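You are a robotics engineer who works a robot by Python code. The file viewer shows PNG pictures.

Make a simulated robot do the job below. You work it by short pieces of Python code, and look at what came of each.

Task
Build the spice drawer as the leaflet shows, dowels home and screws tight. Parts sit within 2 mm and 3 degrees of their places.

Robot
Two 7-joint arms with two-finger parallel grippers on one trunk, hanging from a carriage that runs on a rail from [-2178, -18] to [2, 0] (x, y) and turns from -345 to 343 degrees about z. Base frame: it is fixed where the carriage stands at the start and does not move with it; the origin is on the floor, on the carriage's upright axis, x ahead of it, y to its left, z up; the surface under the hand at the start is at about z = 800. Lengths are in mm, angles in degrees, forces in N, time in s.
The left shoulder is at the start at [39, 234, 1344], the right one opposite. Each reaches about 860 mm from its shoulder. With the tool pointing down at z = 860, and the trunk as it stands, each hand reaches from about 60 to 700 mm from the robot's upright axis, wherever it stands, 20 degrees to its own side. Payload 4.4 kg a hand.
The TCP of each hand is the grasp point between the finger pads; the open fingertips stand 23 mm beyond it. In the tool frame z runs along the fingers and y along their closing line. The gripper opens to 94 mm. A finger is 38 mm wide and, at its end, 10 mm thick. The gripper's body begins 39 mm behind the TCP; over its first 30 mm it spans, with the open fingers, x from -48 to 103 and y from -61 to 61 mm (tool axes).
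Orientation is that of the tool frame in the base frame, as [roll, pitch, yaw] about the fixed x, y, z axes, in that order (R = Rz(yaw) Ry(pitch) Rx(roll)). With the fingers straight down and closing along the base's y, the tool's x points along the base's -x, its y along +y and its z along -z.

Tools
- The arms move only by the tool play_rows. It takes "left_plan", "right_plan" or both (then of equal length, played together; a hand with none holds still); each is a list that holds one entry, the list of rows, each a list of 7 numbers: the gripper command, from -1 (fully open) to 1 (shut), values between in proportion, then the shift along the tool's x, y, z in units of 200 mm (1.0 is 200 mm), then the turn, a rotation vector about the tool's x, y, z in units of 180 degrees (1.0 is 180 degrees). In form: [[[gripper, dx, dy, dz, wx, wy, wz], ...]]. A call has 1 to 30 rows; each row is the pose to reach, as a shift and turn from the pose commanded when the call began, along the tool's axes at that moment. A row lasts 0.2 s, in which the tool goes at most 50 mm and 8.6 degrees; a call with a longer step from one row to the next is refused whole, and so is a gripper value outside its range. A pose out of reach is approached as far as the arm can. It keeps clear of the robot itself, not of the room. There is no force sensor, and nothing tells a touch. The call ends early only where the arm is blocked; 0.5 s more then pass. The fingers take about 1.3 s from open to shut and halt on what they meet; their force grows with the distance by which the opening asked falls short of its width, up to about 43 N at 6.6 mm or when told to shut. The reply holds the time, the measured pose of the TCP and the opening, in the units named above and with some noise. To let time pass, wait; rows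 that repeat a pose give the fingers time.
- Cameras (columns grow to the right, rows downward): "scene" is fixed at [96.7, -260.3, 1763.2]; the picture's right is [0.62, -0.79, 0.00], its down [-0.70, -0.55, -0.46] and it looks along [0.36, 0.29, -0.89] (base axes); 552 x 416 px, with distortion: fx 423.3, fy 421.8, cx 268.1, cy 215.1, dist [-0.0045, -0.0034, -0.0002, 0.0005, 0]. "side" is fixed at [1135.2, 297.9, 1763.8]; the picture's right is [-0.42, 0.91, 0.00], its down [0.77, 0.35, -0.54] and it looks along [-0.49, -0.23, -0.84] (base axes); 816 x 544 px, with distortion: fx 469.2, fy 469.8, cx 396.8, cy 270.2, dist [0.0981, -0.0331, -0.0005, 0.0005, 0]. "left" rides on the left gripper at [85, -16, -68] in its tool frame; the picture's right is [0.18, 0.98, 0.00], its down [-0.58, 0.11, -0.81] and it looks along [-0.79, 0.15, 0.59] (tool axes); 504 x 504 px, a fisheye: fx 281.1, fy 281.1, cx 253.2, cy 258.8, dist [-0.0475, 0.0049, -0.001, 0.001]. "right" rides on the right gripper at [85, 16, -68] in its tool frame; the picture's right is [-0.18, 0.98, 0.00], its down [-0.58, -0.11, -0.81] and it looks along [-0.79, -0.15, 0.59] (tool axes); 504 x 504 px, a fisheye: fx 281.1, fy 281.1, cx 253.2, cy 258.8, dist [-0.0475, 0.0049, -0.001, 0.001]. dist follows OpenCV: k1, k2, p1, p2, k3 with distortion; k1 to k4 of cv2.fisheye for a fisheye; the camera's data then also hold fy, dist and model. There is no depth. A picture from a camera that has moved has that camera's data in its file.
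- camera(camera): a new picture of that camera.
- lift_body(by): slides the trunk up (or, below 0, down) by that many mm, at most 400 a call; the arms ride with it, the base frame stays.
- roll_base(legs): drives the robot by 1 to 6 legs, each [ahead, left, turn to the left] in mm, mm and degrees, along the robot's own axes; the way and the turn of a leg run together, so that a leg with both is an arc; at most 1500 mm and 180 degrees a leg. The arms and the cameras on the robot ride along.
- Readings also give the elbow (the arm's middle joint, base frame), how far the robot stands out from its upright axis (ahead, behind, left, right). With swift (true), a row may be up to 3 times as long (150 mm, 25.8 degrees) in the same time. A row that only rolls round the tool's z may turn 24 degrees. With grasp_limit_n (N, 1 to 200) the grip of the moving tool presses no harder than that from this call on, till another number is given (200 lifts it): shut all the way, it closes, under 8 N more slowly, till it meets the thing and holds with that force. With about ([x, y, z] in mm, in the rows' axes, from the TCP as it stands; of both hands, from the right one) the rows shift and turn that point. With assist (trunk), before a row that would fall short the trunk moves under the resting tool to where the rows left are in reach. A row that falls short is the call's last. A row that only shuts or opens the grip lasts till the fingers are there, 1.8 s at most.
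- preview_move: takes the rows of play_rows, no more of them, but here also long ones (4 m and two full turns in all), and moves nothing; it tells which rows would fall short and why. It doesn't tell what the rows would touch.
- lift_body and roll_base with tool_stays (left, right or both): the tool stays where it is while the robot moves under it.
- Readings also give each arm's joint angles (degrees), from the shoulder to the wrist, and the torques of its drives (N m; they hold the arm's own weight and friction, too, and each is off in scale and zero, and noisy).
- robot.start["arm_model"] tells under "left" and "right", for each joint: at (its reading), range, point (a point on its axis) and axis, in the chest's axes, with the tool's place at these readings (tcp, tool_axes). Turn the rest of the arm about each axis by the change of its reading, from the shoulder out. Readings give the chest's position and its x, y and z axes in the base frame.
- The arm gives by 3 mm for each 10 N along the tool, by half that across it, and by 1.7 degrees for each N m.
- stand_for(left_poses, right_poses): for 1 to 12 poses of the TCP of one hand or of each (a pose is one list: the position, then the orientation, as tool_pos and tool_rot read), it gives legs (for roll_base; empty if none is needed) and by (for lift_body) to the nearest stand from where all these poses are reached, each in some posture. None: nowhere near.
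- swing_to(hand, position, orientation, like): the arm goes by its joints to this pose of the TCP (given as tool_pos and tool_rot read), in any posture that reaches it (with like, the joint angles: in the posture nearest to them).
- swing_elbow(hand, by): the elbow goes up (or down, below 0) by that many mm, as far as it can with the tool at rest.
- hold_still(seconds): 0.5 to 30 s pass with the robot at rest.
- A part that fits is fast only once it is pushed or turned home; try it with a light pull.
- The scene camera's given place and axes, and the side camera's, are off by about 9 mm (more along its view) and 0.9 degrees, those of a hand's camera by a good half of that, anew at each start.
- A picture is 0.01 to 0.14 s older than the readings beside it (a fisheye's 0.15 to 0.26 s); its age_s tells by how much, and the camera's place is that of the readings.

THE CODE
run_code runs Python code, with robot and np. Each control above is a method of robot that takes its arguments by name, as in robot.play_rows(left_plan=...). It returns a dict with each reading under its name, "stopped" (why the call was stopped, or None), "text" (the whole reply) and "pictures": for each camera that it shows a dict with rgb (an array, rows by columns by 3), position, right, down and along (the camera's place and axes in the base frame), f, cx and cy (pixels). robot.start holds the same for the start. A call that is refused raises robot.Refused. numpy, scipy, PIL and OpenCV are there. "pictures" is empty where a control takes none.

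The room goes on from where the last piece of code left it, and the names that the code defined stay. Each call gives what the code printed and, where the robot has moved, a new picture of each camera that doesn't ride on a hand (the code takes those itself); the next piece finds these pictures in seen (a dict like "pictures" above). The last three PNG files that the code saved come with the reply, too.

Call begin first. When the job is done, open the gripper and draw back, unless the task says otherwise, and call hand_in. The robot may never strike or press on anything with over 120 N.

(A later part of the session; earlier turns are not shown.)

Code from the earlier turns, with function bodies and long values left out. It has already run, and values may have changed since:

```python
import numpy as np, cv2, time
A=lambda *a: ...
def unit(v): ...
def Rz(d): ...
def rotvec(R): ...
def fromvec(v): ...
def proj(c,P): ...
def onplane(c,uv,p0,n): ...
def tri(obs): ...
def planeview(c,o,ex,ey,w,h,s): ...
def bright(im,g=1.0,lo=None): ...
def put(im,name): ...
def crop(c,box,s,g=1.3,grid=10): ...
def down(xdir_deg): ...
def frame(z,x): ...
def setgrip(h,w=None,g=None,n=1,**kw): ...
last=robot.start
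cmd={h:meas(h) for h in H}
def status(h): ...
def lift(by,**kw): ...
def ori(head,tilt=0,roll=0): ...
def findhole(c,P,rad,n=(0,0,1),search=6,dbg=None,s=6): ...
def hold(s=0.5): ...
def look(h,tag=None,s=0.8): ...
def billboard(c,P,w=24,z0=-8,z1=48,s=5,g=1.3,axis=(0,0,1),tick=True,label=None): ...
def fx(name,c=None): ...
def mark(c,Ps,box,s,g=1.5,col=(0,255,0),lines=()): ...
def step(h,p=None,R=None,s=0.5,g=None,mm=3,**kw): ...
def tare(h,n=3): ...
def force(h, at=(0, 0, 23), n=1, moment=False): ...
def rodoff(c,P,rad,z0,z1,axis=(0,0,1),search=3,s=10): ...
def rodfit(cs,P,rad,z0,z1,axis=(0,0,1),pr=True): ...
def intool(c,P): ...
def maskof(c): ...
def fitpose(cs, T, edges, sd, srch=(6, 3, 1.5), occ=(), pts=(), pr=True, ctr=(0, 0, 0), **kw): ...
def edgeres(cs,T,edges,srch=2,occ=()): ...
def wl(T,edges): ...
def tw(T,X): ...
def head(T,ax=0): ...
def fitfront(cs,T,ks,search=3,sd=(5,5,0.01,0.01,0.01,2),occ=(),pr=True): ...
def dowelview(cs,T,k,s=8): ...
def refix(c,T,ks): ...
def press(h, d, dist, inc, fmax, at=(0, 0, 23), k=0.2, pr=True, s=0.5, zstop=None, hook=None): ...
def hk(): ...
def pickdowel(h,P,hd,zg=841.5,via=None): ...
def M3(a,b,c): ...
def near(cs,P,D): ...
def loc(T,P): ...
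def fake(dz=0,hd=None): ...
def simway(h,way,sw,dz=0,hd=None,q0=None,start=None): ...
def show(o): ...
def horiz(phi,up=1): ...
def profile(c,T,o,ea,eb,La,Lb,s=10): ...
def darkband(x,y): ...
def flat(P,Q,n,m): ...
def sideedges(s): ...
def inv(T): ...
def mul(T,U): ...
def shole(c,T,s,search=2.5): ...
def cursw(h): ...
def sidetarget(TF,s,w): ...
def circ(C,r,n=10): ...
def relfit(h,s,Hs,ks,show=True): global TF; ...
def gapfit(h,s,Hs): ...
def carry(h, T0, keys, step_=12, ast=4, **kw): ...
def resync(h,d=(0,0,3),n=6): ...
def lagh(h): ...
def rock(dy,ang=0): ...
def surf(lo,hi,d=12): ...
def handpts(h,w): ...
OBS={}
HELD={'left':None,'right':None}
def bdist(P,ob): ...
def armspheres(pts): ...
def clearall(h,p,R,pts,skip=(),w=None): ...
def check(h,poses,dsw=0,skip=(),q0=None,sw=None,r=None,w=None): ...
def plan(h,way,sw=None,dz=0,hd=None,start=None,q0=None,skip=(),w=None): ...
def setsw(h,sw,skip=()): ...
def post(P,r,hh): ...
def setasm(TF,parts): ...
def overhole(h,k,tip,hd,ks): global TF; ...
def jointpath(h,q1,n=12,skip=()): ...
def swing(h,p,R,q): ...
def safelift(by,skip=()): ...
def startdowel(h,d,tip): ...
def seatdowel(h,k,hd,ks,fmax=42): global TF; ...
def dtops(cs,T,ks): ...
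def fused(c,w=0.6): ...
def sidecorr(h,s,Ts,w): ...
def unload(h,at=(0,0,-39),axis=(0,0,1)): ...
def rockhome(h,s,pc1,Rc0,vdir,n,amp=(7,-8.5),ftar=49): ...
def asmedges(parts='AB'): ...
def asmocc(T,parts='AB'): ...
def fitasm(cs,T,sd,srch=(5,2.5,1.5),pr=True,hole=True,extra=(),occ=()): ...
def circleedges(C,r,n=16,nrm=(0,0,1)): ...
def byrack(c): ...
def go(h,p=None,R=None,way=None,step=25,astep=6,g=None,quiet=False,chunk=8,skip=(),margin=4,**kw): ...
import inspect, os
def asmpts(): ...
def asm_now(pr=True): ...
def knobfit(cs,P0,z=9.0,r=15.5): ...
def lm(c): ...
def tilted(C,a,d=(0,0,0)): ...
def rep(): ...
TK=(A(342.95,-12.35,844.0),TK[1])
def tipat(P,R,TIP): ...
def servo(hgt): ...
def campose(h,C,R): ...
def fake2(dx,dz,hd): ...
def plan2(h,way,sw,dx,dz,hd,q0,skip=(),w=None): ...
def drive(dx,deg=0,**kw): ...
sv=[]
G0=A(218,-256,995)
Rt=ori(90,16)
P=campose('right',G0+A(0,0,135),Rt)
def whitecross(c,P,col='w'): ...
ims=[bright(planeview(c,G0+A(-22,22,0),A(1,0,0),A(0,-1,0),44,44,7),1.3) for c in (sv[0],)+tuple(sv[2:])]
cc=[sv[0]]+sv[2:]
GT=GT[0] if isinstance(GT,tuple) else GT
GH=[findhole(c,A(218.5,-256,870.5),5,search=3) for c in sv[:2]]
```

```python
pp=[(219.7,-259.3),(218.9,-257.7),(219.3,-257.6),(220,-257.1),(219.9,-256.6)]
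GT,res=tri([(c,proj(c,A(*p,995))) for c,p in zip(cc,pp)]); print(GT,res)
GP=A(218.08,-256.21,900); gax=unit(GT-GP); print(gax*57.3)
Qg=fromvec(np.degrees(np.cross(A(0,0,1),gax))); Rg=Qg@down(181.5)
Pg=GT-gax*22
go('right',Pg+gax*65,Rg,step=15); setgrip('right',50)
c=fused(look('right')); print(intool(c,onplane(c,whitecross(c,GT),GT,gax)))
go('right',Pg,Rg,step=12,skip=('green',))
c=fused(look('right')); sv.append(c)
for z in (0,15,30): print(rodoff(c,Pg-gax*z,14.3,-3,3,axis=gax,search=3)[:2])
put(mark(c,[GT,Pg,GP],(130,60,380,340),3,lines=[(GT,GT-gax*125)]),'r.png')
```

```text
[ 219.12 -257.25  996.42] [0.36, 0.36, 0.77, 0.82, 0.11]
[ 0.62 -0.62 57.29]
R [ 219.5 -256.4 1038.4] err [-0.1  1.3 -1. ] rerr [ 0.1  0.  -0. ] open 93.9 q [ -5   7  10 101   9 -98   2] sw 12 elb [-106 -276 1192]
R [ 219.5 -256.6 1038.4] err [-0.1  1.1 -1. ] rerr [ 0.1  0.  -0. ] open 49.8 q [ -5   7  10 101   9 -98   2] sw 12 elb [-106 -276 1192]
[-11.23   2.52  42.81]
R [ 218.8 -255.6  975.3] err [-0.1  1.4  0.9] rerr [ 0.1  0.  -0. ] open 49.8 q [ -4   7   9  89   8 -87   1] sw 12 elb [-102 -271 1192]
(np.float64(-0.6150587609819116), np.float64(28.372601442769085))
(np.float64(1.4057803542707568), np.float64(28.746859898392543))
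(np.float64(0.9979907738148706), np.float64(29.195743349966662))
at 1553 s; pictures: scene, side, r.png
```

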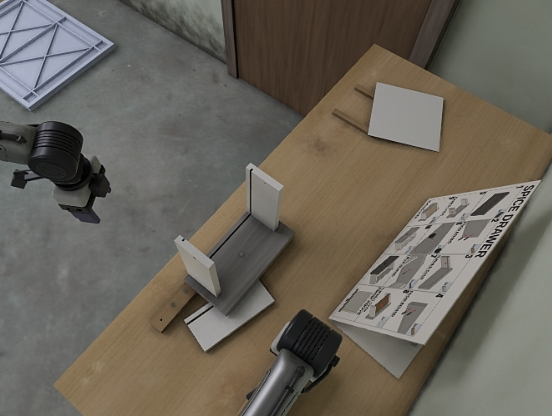

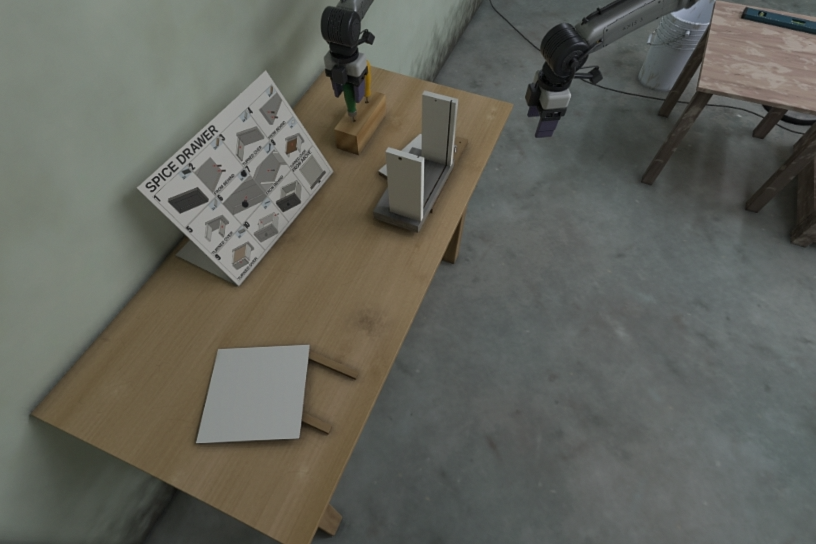

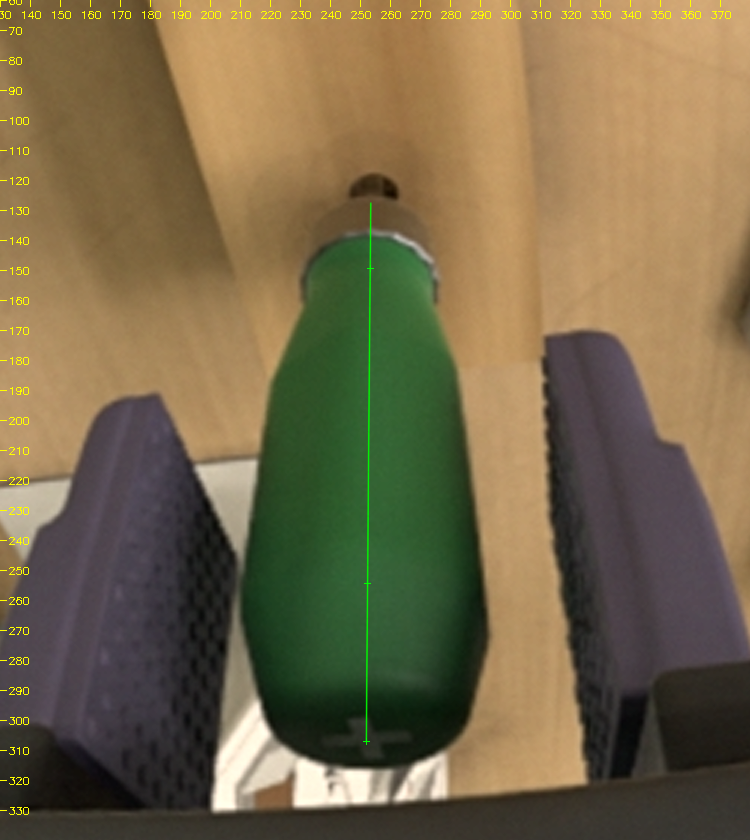

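```python
step('right',Pg+A(0,-0.5,0),Rg); tare('right')
setgrip('right',g=1,grasp_limit_n=200); hold(0.5); print(force('right',at=(0,0,100)))
GPICK=cmd['right']; cg0=fused(look('right'))
del OBS['green']
for d in (5,20,45,85):
    step('right',GPICK[0]+gax*d,Rg,mm=6); print(d,force('right',at=(0,0,100)).round(1))
cg1=fused(look('right'))
put(np.hstack([crop(c,(200,70,310,200),5,1.4) for c in (cg0,cg1)]),'r.png')
s_=fx('side'); u,v=proj(s_,A(218,-256,950)).astype(int); put(crop(s_,(u-40,v-50,u+40,v+50),7,1.5),'s.png')
```

```text
R [ 219.  -255.9  975. ] err [0.1 1.6 0.6] rerr [ 0.1  0.  -0. ] open 26.8 q [ -4   7   9  89   8 -87   1] sw 12 elb [-102 -268 1189]
[-0.26 -0.15  0.3 ]
5 [-0.5  0.8 -0.1]
20 [-0.3 -0.1 -0.6]
45 [-0.1 -0.  -0.4]
85 [-0.1 -0.1 -0.1]
at 1565 s; pictures: scene, side, r.png, s.png
```

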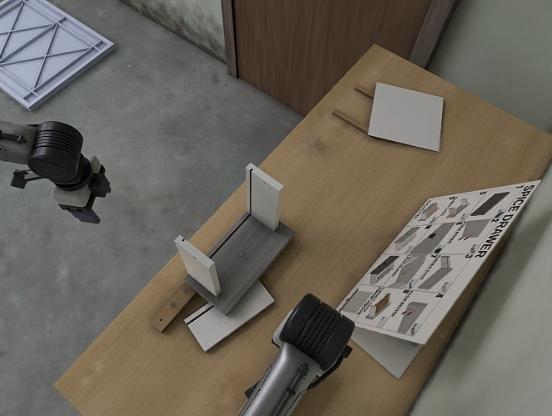

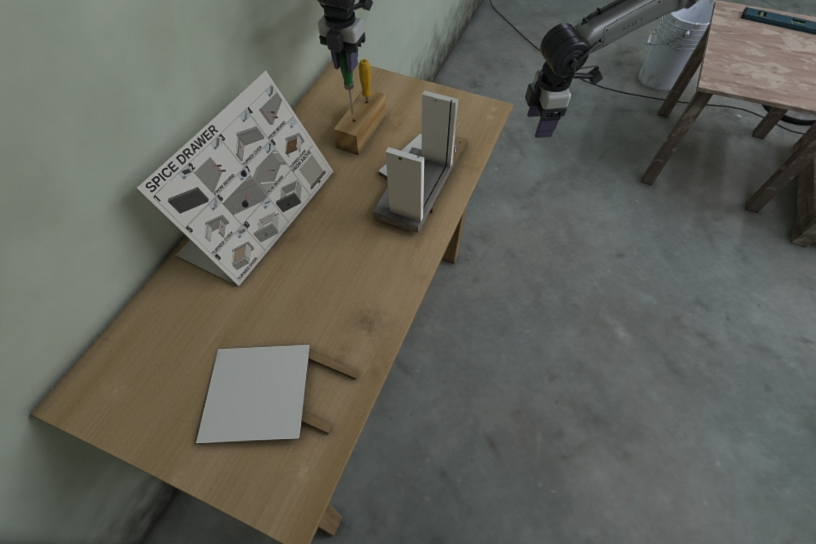

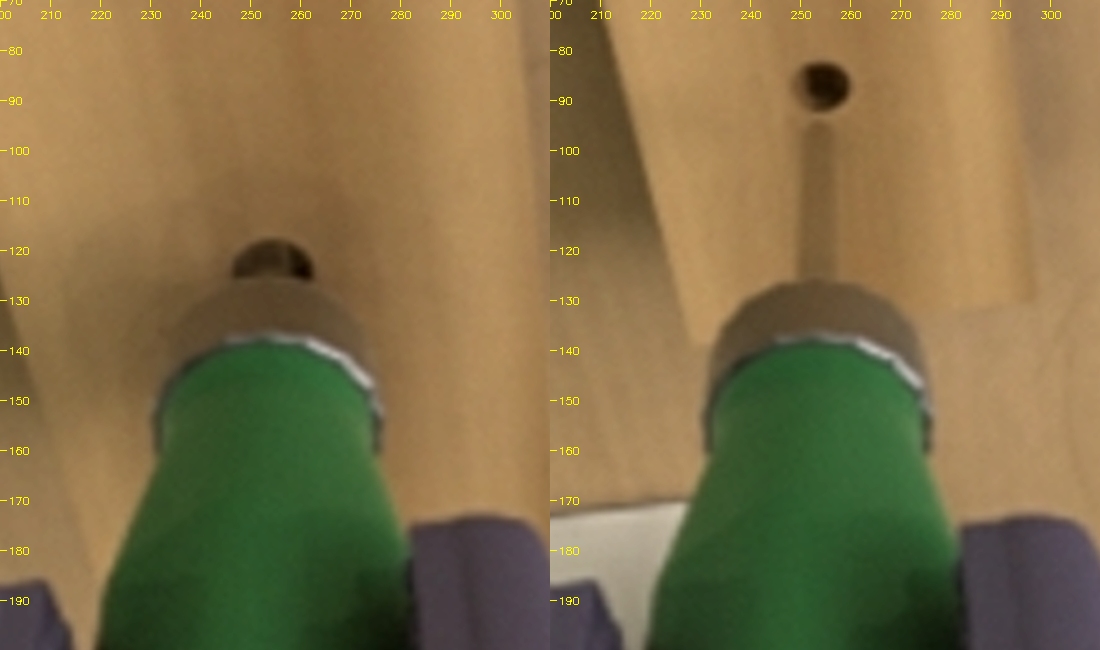

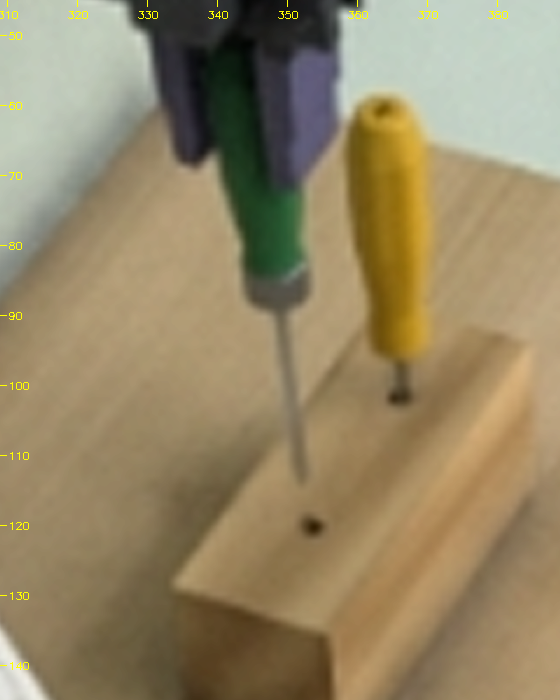

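```python
HELD['right']=np.vstack([surf((-15,-15,23),(15,15,85),10),surf((-3,-3,85),(3,3,171),8)])
go('right',way=[(A(260,-200,1075),down(181)),(A(343,-120,1075),down(200))],step=20)
go('right',A(343,60,1075),down(200),step=20)
RL=frame(A(0,-1,0),A(1,0,0))
for dx,dz in ((100,-80),(150,-100),(200,-100)):
  for sw in (40,65):
    print(dx,dz,sw)
    plan2('left',[(A(273,200,900),RL),(A(273,135,900),RL)],sw,dx,dz,None,A(30,20,-70,80,0,-20,0))
    plan2('left',[(A(240,120,900),ori(270,-75)),(A(240,35,885),ori(270,-75))],sw,dx,dz,None,A(30,20,-70,80,0,-20,90),skip=('sideB',),w=30)
print(ori(270,-75).round(2))
```

```text
R [ 342.5 -119.7 1074.9] err [-0.5  0.3 -0.1] rerr [-0.1  0.2 -0.1] open 26.8 q [ 18   3  -5  82   4 -99  -3] sw 5 elb [  27 -209 1218]
R [ 343.6   60.1 1075.6] err [0.6 0.1 0.6] rerr [-0.1  0.1 -0.2] open 26.8 q [ 28 -12 -14  63  -4 -93   9] sw -5 elb [  57  -99 1251]
100 -80 40
[('fing-table', 58), ('body-table', 63), ('fing-sideB', 64)] res 1424 lim [-52  22 -80   1  32  14 -68] q [-118   23  227    3 -132  -82  -69] elb [-430.  297. 1668.]
[('arm-sideB', -61), ('body-front', -13), ('body-rack', -9)] res 223 lim [ 87  -5 126   6  59  -6  20] q [  26  -28   12   15 -105 -120  152] elb [  96.  104. 1196.]
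100 -80 65
[('fing-table', 58), ('body-table', 63), ('fing-sideB', 64)] res 12 lim [ 95  24  80  10  39  13 120] q [ 30   8 -67  21 -33  85 -51] elb [  80.  299. 1164.]
[('arm-sideB', -71), ('body-front', -13), ('body-rack', -9)] res 224 lim [ 89  -4 114   7  84  -7  12] q [  23  -26  -16   16  -80 -122  150] elb [  80.   99. 1188.]
150 -100 40
[('fing-table', 58), ('body-table', 63), ('fing-sideB', 64)] res 0 lim [ 78  38 108  47  44  26 -44] q [  12   15  -39   52  120  -81 -215] elb [  23.  332. 1109.]
[('arm-sideB', -54), ('body-front', -13), ('body-rack', -9)] res 45 lim [ 89  -8  -1   8 105 -12  11] q [  29  -31 -148   10   59 -112  161] elb [ 109.   58. 1177.]
150 -100 65
[('fing-table', 58), ('body-table', 63), ('fing-sideB', 64)] res 0 lim [ 85  44  83  47 123  35 129] q [ 21  21 -64  52 -36  72 -43] elb [  58.  370. 1132.]
[('arm-sideB', -54), ('body-front', -13), ('body-rack', -9)] res 40 lim [ 83  -7  31  10  92 -11   9] q [  17  -30  -28   12  -72 -112  147] elb [  98.   64. 1168.]
200 -100 40
[('fing-table', 58), ('body-table', 63), ('fing-sideB', 64)] res 0 lim [ 69  41 111  57  46  27 -42] q [   4   18  -36   62  118  -79 -214] elb [  21.  342. 1104.]
[('arm-sideB', -54), ('body-front', -13), ('body-rack', -9)] res 0 lim [ 87   2  47  30 159 -18  13] q [  21  -21 -100   32    5 -124  159] elb [ 138.   99. 1145.]
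200 -100 65
[('fing-table', 58), ('body-table', 63), ('fing-sideB', 64)] res 0 lim [ 77  49  86  57 119  38 129] q [ 14  26 -61  62 -39  69 -43] elb [  60.  392. 1128.]
[('arm-sideB', -58), ('body-front', -13), ('body-rack', -9)] res 0 lim [ 93   0  26  30 130 -15  -1] q [  27  -23 -121   32   34 -122  168] elb [ 160.   96. 1158.]
[[-0.   -1.    0.  ]
 [-0.26  0.    0.97]
 [-0.97  0.   -0.26]]
at 1571 s; pictures: scene, side
```

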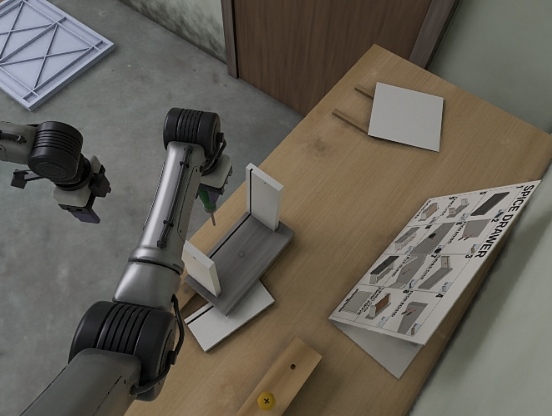

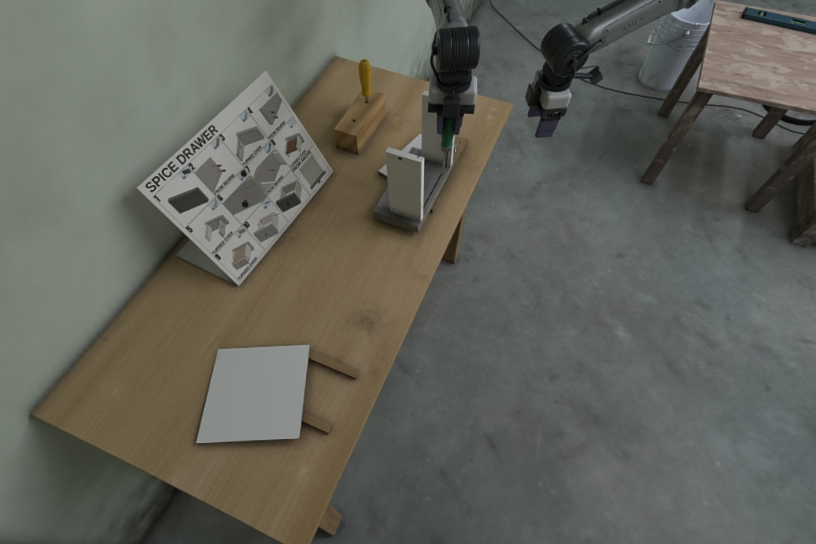

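```python
RS=ori(270,75)
q0=A(last['left_joint angles'])
for dx,dz in ((150,-100),(200,-100)):
  for sw in (50,70):
    print(dx,dz,sw)
    plan2('left',[(A(330,240,1000),ori(120,0)),(A(273,220,930),ori(300,60)@Rz(-70)),(A(273,200,900),RL),(A(273,135,900),RL)],sw,dx,dz,None,q0)
    plan2('left',[(A(330,240,1000),ori(120,0)),(A(273,220,930),ori(200,0)),(A(240,120,900),RS),(A(240,35,885),RS)],sw,dx,dz,None,q0,skip=('sideB',),w=30)
    plan2('right',[(A(343,130,1070),down(200)),(A(343,-12,1015),down(200))],sw-25,dx,dz,None,A(last['right_joint angles']),skip=('kscrew','front'))
```

```text
150 -100 50
[('fing-table', 58), ('body-table', 63), ('fing-sideB', 64)] res 0 lim [ 61  41  96  35  34  23 -46] q [  15   18  -49   52  130  -77 -218] elb [  34.  350. 1117.]
[('body-sideB', 8), ('fing-front', 18), ('fing-rscrews', 21)] res 0 lim [ 75  43  80  42  41  21 101] q [ 16  20 -67  68 123 -48  62] elb [  30.  357. 1118.]
[('body-sideB', 19), ('arm-yellow', 23), ('held-knob', 28)] res 0 lim [ 79  25  95  37 140   4 123] q [  13   14  -41  107   21 -107   37] elb [ 154. -271. 1109.]
150 -100 70
[('fing-table', 58), ('body-table', 63), ('fing-sideB', 64)] res 0 lim [ 72  45  73  35  15  34 -54] q [  23   22  -69   52  149  -71 -226] elb [  65.  377. 1138.]
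[('body-sideB', 8), ('fing-front', 18), ('fing-rscrews', 21)] res 0 lim [85 45 59 42 15 33 95] q [ 27  22 -88  68 149 -40  50] elb [  79.  377. 1144.]
[('body-sideB', 19), ('held-knob', 28), ('body-sideA', 33)] res 0 lim [ 92  32  79  37 124  13 109] q [ 26  24 -58 107  35 -99  52] elb [ 228. -315. 1153.]
200 -100 50
[('fing-table', 58), ('body-table', 63), ('fing-sideB', 64)] res 0 lim [ 52  45  97  28  37  22 -45] q [   7   22  -46   62  127  -75 -217] elb [  30.  365. 1112.]
[('body-sideB', 8), ('fing-front', 18), ('fing-rscrews', 21)] res 0 lim [ 67  47  79  34  41  20 100] q [ 11  24 -68  76 123 -44  61] elb [  43.  374. 1118.]
[('body-sideB', 19), ('held-knob', 28), ('arm-yellow', 28)] res 0 lim [ 76  26  90  31 140   2 117] q [  10   17  -45  113   20 -108   43] elb [ 188. -293. 1108.]
200 -100 70
[('fing-table', 58), ('body-table', 63), ('fing-sideB', 64)] res 0 lim [ 62  50  74  28  18  33 -54] q [  16   27  -67   62  146  -67 -226] elb [  67.  398. 1133.]
[('body-sideB', 8), ('fing-front', 18), ('fing-rscrews', 21)] res 0 lim [79 49 57 34 14 32 91] q [ 24  26 -90  75 150 -35  46] elb [ 103.  397. 1143.]
[('body-sideB', 19), ('held-knob', 28), ('body-sideA', 33)] res 0 lim [ 89  32  75  31 124  11 102] q [  23   26  -63  113   33 -100   59] elb [ 261. -330. 1148.]
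at 1571 s; pictures: none, as the robot has not moved
```

```python
go('right',A(343,130,1085),down(200),step=20)
setsw('right',25)
drive(150,tool_stays='both')
setsw('right',42)
lift(-65,tool_stays='both')
go('left',way=[(A(250,260,980),ori(200,0)),(A(300,230,900),ori(270,45)),(A(327,190,865),RS)],step=20)
setgrip('left',94)
```

```text
R [ 342.1  130.6 1083.6] err [-0.9  0.6 -1.4] rerr [-0.1  0.1 -0.2] open 26.8 q [ 35 -15 -22  51   1 -89  18] sw 1 elb [  88  -71 1287]
sw 1 -> 18
['time: 1576.7', 'trunk travel left (down, up): [-702.0, 68.0]', 'robot x, y, heading: [-50.0, -2.8, 11.5]', 'stands out: [467.0, 94.0, 537.0, 298.0]', 'chest position: [-52.6, -1.0, 1564.9]', 'chest axes: [[0.9791, 0.2032, 0.0], [-0.2032, 0.9791, -0.0001], [0.0, 0.0001, 1.0]]']
L [ 199.5  237.6 1029.3] err [ 0.3 -0.7 -0.5] rerr [ 0.  -0.1 -0. ] open 59.7 q [ 37  44 -93 110  37 -69   6] sw 83 elb [  66  501 1327]
R [ 342.2  130.3 1084.8] err [-0.8  0.3 -0.2] rerr [-0.   0.1 -0.1] open 26.8 q [  19   -5  -45   83   10 -100   38] sw 12 elb [ 162 -142 1221]
sw 12 -> 40
L [ 199.3  237.4 1029.7] err [ 0.1 -0.9 -0.1] rerr [-0.  0. -0.] open 59.7 q [ 41  47 -91 121  41 -77   8] sw 82 elb [  68  521 1289]
R [ 342.   129.8 1085. ] err [-1.  -0.2  0. ] rerr [-0.1  0.1 -0.2] open 26.8 q [  36    6  -64   92   35 -102   59] sw 40 elb [ 265 -183 1204]
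PREVIEW left hand would fall short: row 30 (row 30: the arm is stretched; short by 8.0 mm and 4.0 degrees; the last pose is in reach with the trunk moved by -100.0 mm; with assist the robot looks for a place from which the rows are in reach)
Traceback (most recent call last):
  File "code157", line 6, in <module>
    go('left',way=[(A(250,260,980),ori(200,0)),(A(300,230,900),ori(270,45)),(A(327,190,865),RS)],step=20)
    ~~^^^^^^^^^^^^^^^^^^^^^^^^^^^^^^^^^^^^^^^^^^^^^^^^^^^^^^^^^^^^^^^^^^^^^^^^^^^^^^^^^^^^^^^^^^^^^^^^^^^
Stop: preview
at 1580 s; pictures: scene, side
```

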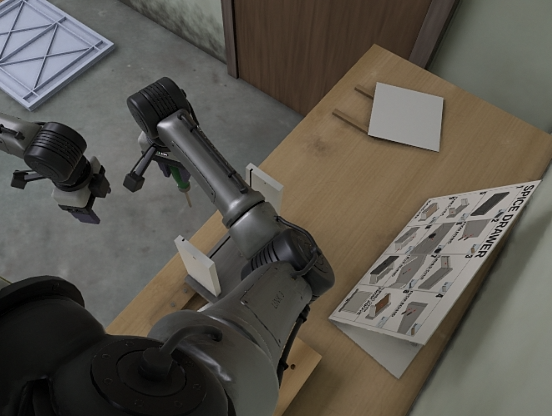

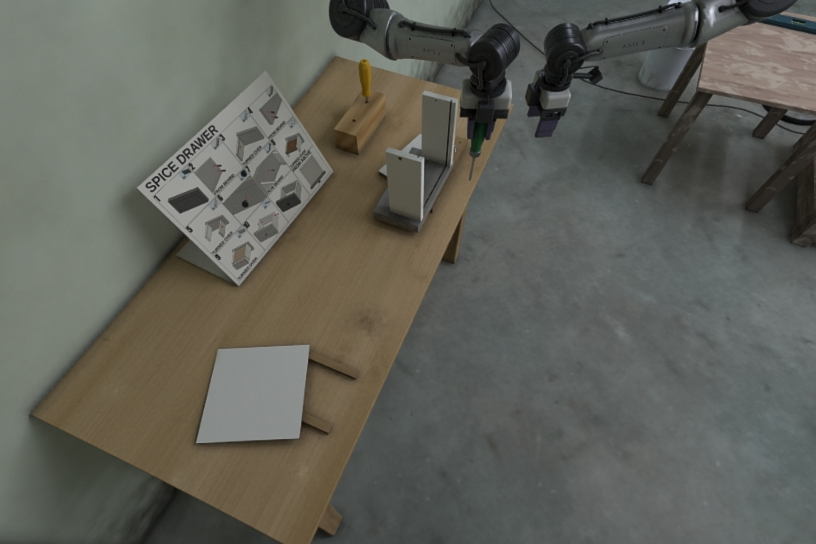

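```python
go('left',way=[(A(200,280,980),ori(200,0)),(A(240,240,905),ori(270,45)),(A(264,190,880),RS)],step=20)
setgrip('left',94)
go('right',A(280,130,1098),down(200),step=15)
cL=fused(look('left')); cR=fused(look('right'))
Ptip=tw(cR['T'],(0,0,169)); u,v=proj(cL,Ptip).astype(int); print(u,v,cL['position'])
put(np.hstack([cv2.resize(cL['rgb'],(640,640)),mark(cL,[Ptip],(u-40,v-40,u+40,v+40),8,1.4)]),'l.png')
```

```text
L [264.6 190.9 879.5] err [ 0.6  0.9 -0.5] rerr [ 0.1  0.1 -0.1] open 59.7 q [ 15  18 -42  45 113 -76  51] sw 51 elb [  36  355 1156]
L [263.4 189.3 879.7] err [-0.6 -0.7 -0.3] rerr [-0.   0.1  0.1] open 93.9 q [ 15  18 -42  45 113 -76  51] sw 50 elb [  36  355 1156]
R [ 278.3  132.3 1099.4] err [-1.7  2.3  1.4] rerr [-0.   0.1 -0.1] open 26.8 q [  32    5  -67  102   32 -108   66] sw 36 elb [ 239 -186 1187]
241 63 [279.93 236.42 987.85]
at 1593 s; pictures: scene, side, l.png
```

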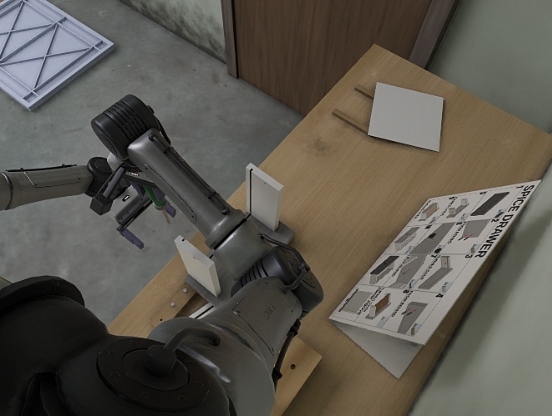

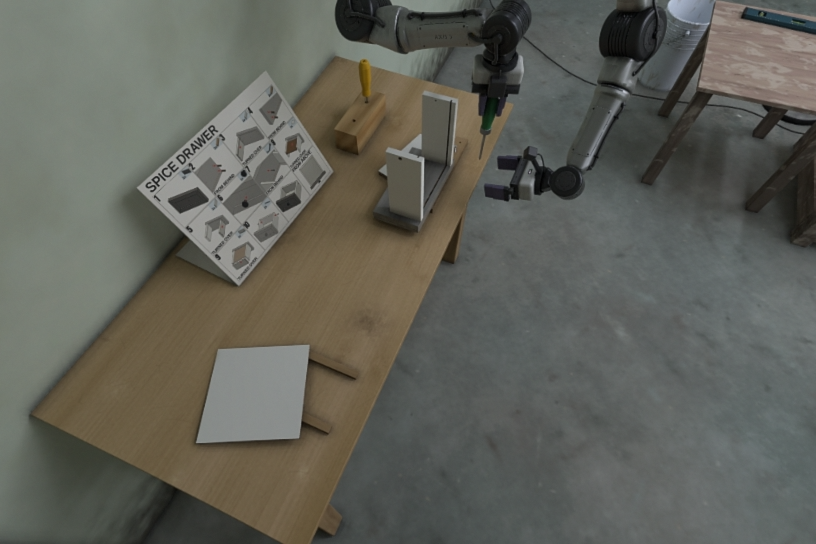

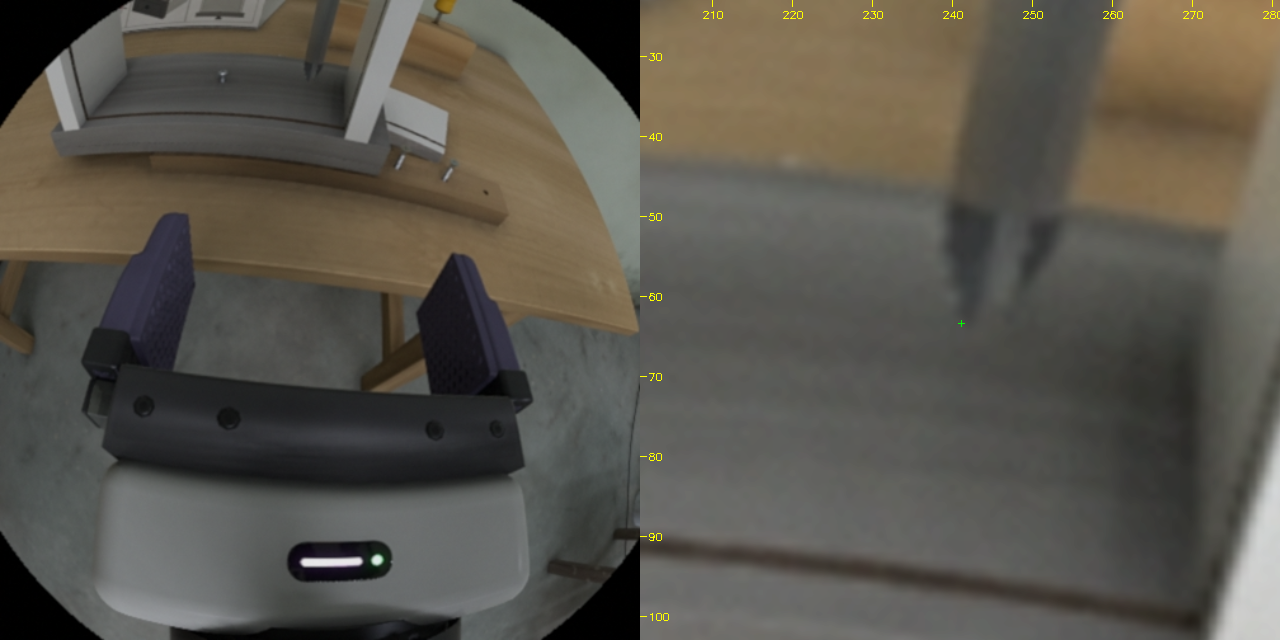

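```python
go('right',A(280,165,1088),down(200),step=15)
bv=[]
for hd_ in (200,245,290,155,110,180):
    go('right',A(280,165,1088),down(hd_),astep=15,quiet=True,chunk=3)
    cR=fused(look('right')); cL=fused(look('left',s=0)); bv.append((hd_,cR,cL)); status('right')
ims=[billboard(cL,tw(cR['T'],(0,0,169)),w=14,z0=-6,z1=22,s=20,g=1.8,label=str(h_))[0] for h_,cR,cL in bv]
put(np.hstack(ims),'a.png')
```

```text
R [ 278.9  166.3 1088.5] err [-1.1  1.3  0.5] rerr [-0.   0.1 -0.1] open 26.8 q [  32    0  -68   95   31 -105   65] sw 34 elb [ 235 -152 1187]
R [ 278.8  166.1 1088.4] err [-1.2  1.1  0.4] rerr [-0.   0.1 -0.2] open 26.8 q [  32    0  -68   95   31 -106   65] sw 35 elb [ 236 -154 1191]
R [ 279.2  166.2 1088.3] err [-0.8  1.2  0.3] rerr [-0.2 -0.2 -0.1] open 26.8 q [ 41   3 -78  95  41 -99  29] sw 48 elb [ 280 -161 1222]
R [ 278.3  165.8 1088.6] err [-1.7  0.8  0.6] rerr [-0.2  0.2 -0.2] open 26.8 q [ 49   4 -86  94  49 -93 -10] sw 59 elb [ 312 -159 1254]
R [ 279.1  166.7 1088.4] err [-0.9  1.7  0.4] rerr [-0.1  0.  -0.2] open 26.8 q [  24   -4  -58   94   20 -110  100] sw 21 elb [ 187 -136 1171]
R [ 278.1  166.2 1088.7] err [-1.9  1.2  0.7] rerr [-0.4 -0.  -0.1] open 26.8 q [  18   -9  -51   94    9 -112  136] sw 10 elb [ 146 -119 1156]
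R [ 279.4  165.2 1089. ] err [-0.6  0.2  1. ] rerr [-0.3  0.1 -0.3] open 26.8 q [  31    0  -66   94   29 -106   84] sw 32 elb [ 228 -151 1188]
at 1608 s; pictures: scene, side, a.png
```

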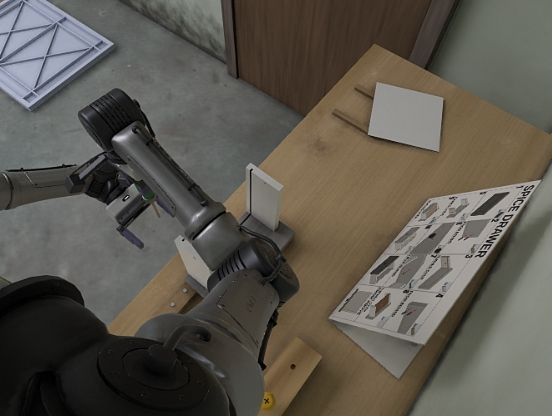

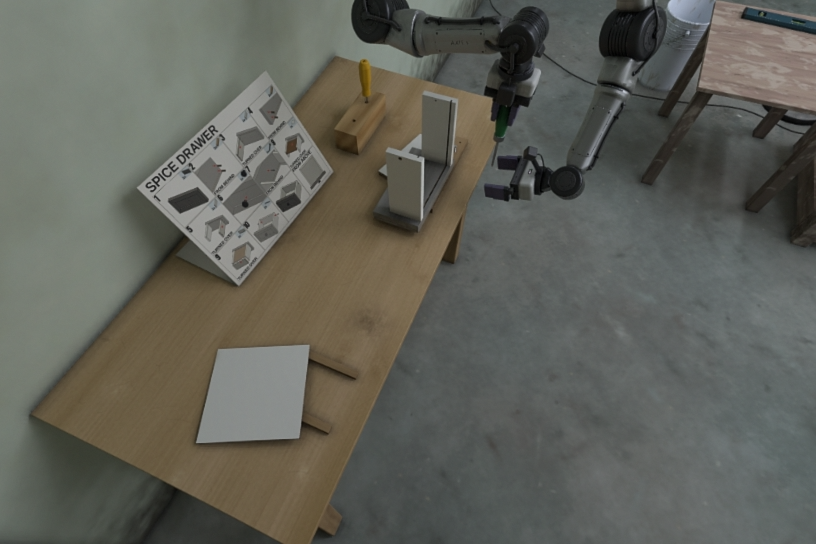

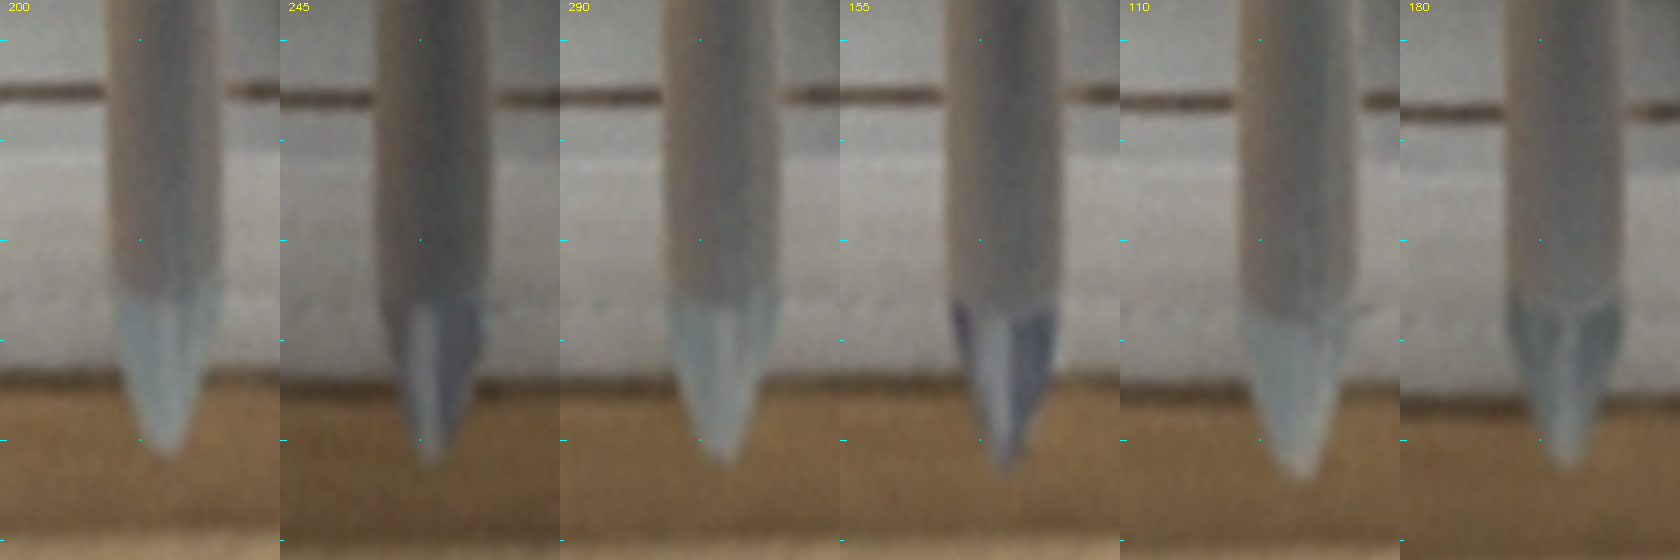

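```python
BIT=A(0,0,170.2)
ax=TK[1][:,2]; Qk=fromvec(np.degrees(np.cross(A(0,0,1),ax)))
def drvpose(P,hd_,Q=None,B=None):
    R=(Qk if Q is None else Q)@down(hd_); return A(P)-R@(BIT if B is None else B),R
HEAD=TK[0]+ax*8.6
go('right',A(343,110,1075),down(240),step=15)
go('right',*drvpose(HEAD+ax*25,292.4),step=15)
RS=Qk@ori(270+head(TK)%360-180,80)
PS=tw(TK,(102.5,-47,48)); print(PS)
setgrip('left',40)
go('left',PS+A(0,70,0),RS,step=15)
cL=fused(look('left')); Tn=fitasm([cL],TK,(3,3,1,0.5,0.5,0.5),hole=False)
put(mark(cL,[HEAD],(0,0,504,504),2,lines=wl(Tn,asmedges())),'l.png')
```

```text
R [ 342.3  111.5 1075. ] err [-0.7  1.5  0. ] rerr [-0.2 -0.1 -0.1] open 26.8 q [ 43  12 -76  94  45 -94  27] sw 54 elb [ 301 -212 1234]
R [ 341.4  -17.1 1049.5] err [-1.6  1.6  1.8] rerr [-0.2  0.  -0.3] open 26.8 q [ 47  32 -87 107  50 -80 -23] sw 74 elb [ 311 -339 1277]
[240.61  33.46 893.47]
L [263.2 189.5 879.6] err [-0.8 -0.5 -0.4] rerr [0.2 0.1 0. ] open 40.2 q [ 15  18 -42  44 113 -76  51] sw 50 elb [  34  353 1158]
L [238.5 103.3 892.4] err [-2.1 -0.2 -1.1] rerr [ 0.  -0.1  0.3] open 40.2 q [  9  15 -44  56 113 -68  56] sw 40 elb [   2  328 1142]
asm [343.22 -12.28 844.02] head 179.95 up [-0.   -1.96 57.27] holes 0
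at 1617 s; pictures: scene, side, l.png
```

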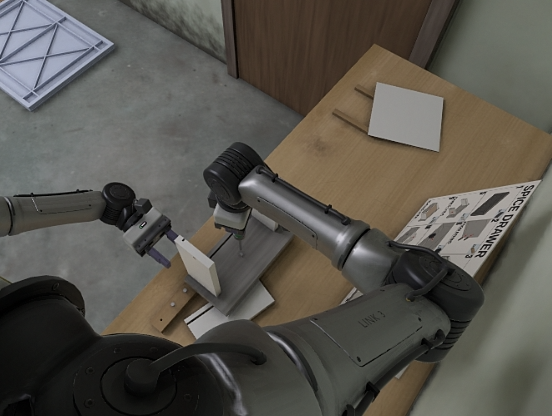

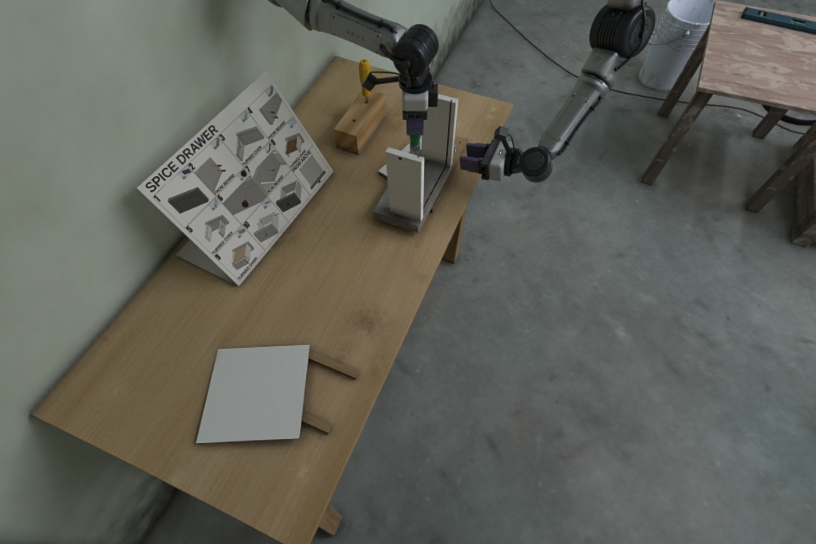

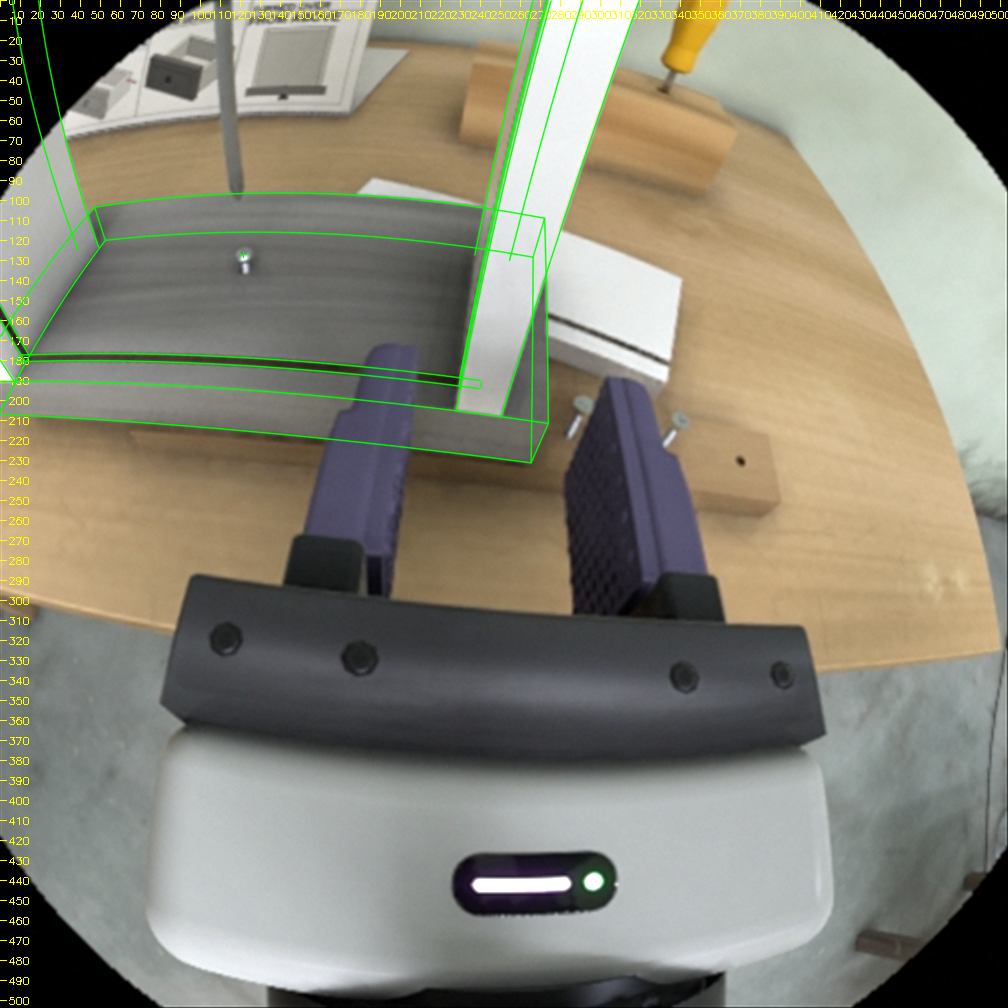

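```python
resync('left'); resync('right')
go('left',PS,RS,step=10,skip=('sideB',))
cL=look('left'); Tn=fitasm([cL],TK,(3,3,1,0.5,0.5,0.5),hole=False)
e=loc(cL['T'],tw(Tn,(102.5,-47,48))); er=rotvec(cL['T'][1].T@Tn[1]@TK[1].T@RS); print(e.round(2),er.round(2))
p,R=cmd['left']; step('left',p+R@A(0,e[1],0),R)
cL=look('left'); Tn=fitasm([cL],TK,(3,3,1,0.5,0.5,0.5),hole=False); print(loc(cL['T'],tw(Tn,(102.5,-47,48))).round(2))
tare('left')
setgrip('left',g=1,grasp_limit_n=200); hold(0.5)
print(force('left',at=(0,0,0),moment=True).round(2))
cL=fused(look('left')); Tn=fitasm([cL],TK,(3,3,1,0.5,0.5,0.5),hole=False)
put(mark(cL,[HEAD],(0,0,504,360),2,lines=wl(Tn,asmedges())),'l.png')
```

```text
resync [-0.54 -0.47 -0.41  0.13 -0.1   0.22] [0.72 0.67 0.4 ]
resync [-1.79  0.4   0.08 -0.3  -0.1  -0.42] [0.34 0.3  0.17]
L [241.3  33.3 892.1] err [ 0.7 -0.2 -1.4] rerr [-0.1  0.3 -0.4] open 40.2 q [  9   9 -46  55 109 -64  58] sw 28 elb [  12  291 1136]
asm [342.23 -12.39 843.88] head 179.78 up [ 0.18 -1.75 57.27] holes 0
[-0.77 -0.12  0.24] [ 0.23 -0.04  0.12]
asm [342.11 -12.53 843.7 ] head 179.80 up [ 0.19 -1.72 57.27] holes 0
[-0.94 -0.    0.33]
L [240.8  33.6 893.7] err [0.1 0.1 0.2] rerr [-0.1  0.1 -0.1] open 14.6 q [  9   9 -46  55 109 -64  58] sw 28 elb [   8  290 1132]
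[-1.34  1.03  2.9   0.42 -0.1   0.27]
asm [342.6  -12.76 843.36] head 179.68 up [ 0.18 -1.67 57.28] holes 0
at 1637 s; pictures: scene, side, l.png
```

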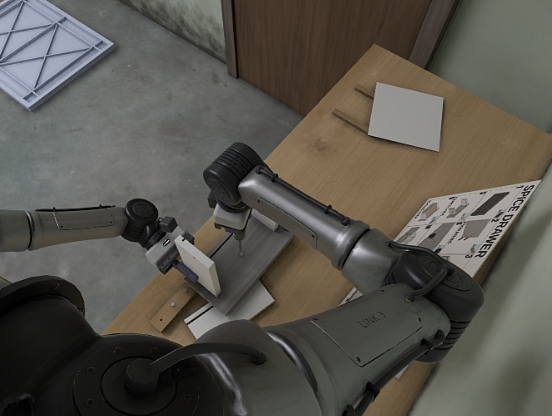

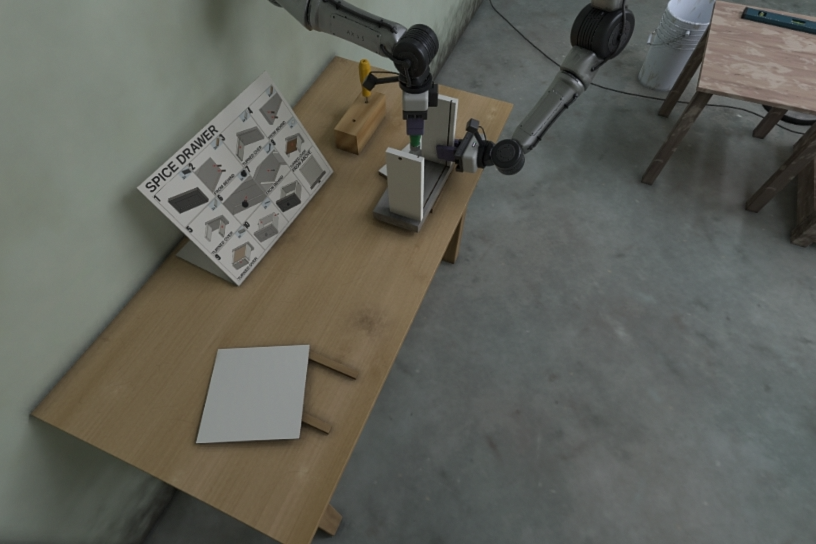

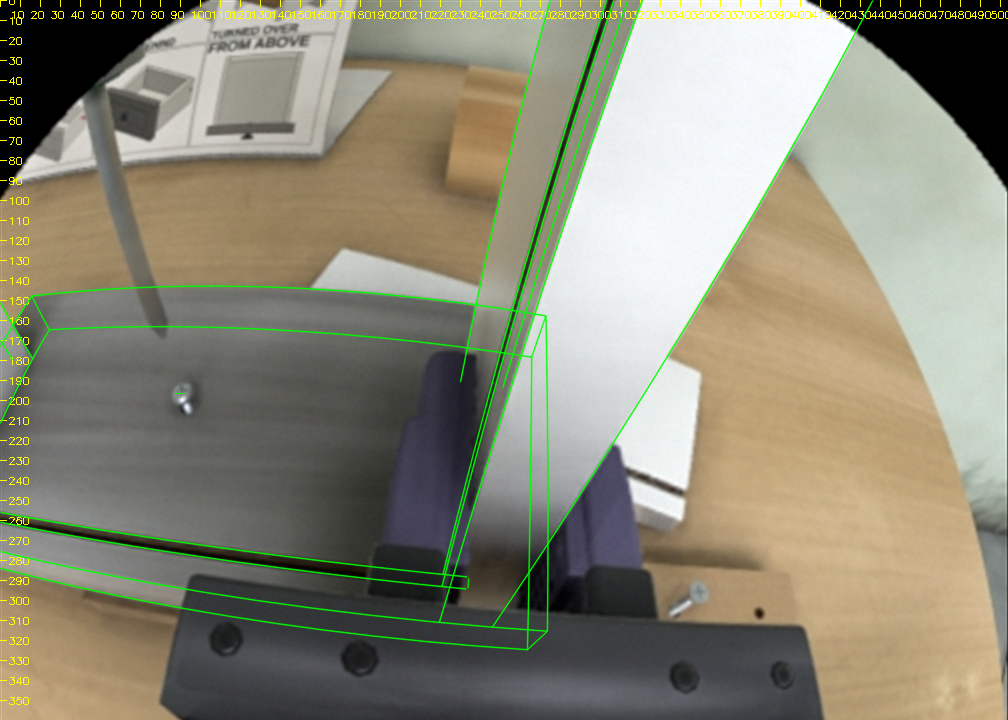

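```python
def both(P,w=20,z0=-12,z1=22,s=16,g=1.7,axis=None):
    axis=ax if axis is None else axis
    cR=fused(look('right')); cL=fused(look('left',s=0))
    o=[billboard(c,P,w=w,z0=z0,z1=z1,s=s,g=g,axis=axis) for c in (cL,cR)]
    return np.hstack([k[0] for k in o]),[k[1].round(2) for k in o],cL,cR
go('right',*drvpose(HEAD+ax*5,292.4),step=8,skip=('kscrew','front'))
im1,ex,cL,cR=both(HEAD); print(ex)
go('right',*drvpose(HEAD+ax*5,382.4),astep=15,chunk=3,skip=('kscrew','front'))
im2,ex,cL,cR=both(HEAD); print(ex)
put(np.hstack([im1,im2]),'a.png')
```

```text
R [ 343.   -16.7 1027.7] err [ 0.   1.4 -0. ] rerr [0.2 0.3 0.1] open 26.8 q [ 46  32 -88 104  49 -78 -25] sw 74 elb [ 308 -338 1271]
[array([-0.77, -0.64, -0.02]), array([0.98, 0.21, 0.01])]
R [ 343.   -16.4 1027.7] err [ 0.   1.7 -0. ] rerr [0.3 0.3 0.4] open 26.8 q [  61   30 -107  104   55  -67 -106] sw 91 elb [ 353 -321 1321]
[array([-0.77, -0.64, -0.02]), array([-0.2 ,  0.98,  0.03])]
at 1642 s; pictures: scene, side, a.png
```

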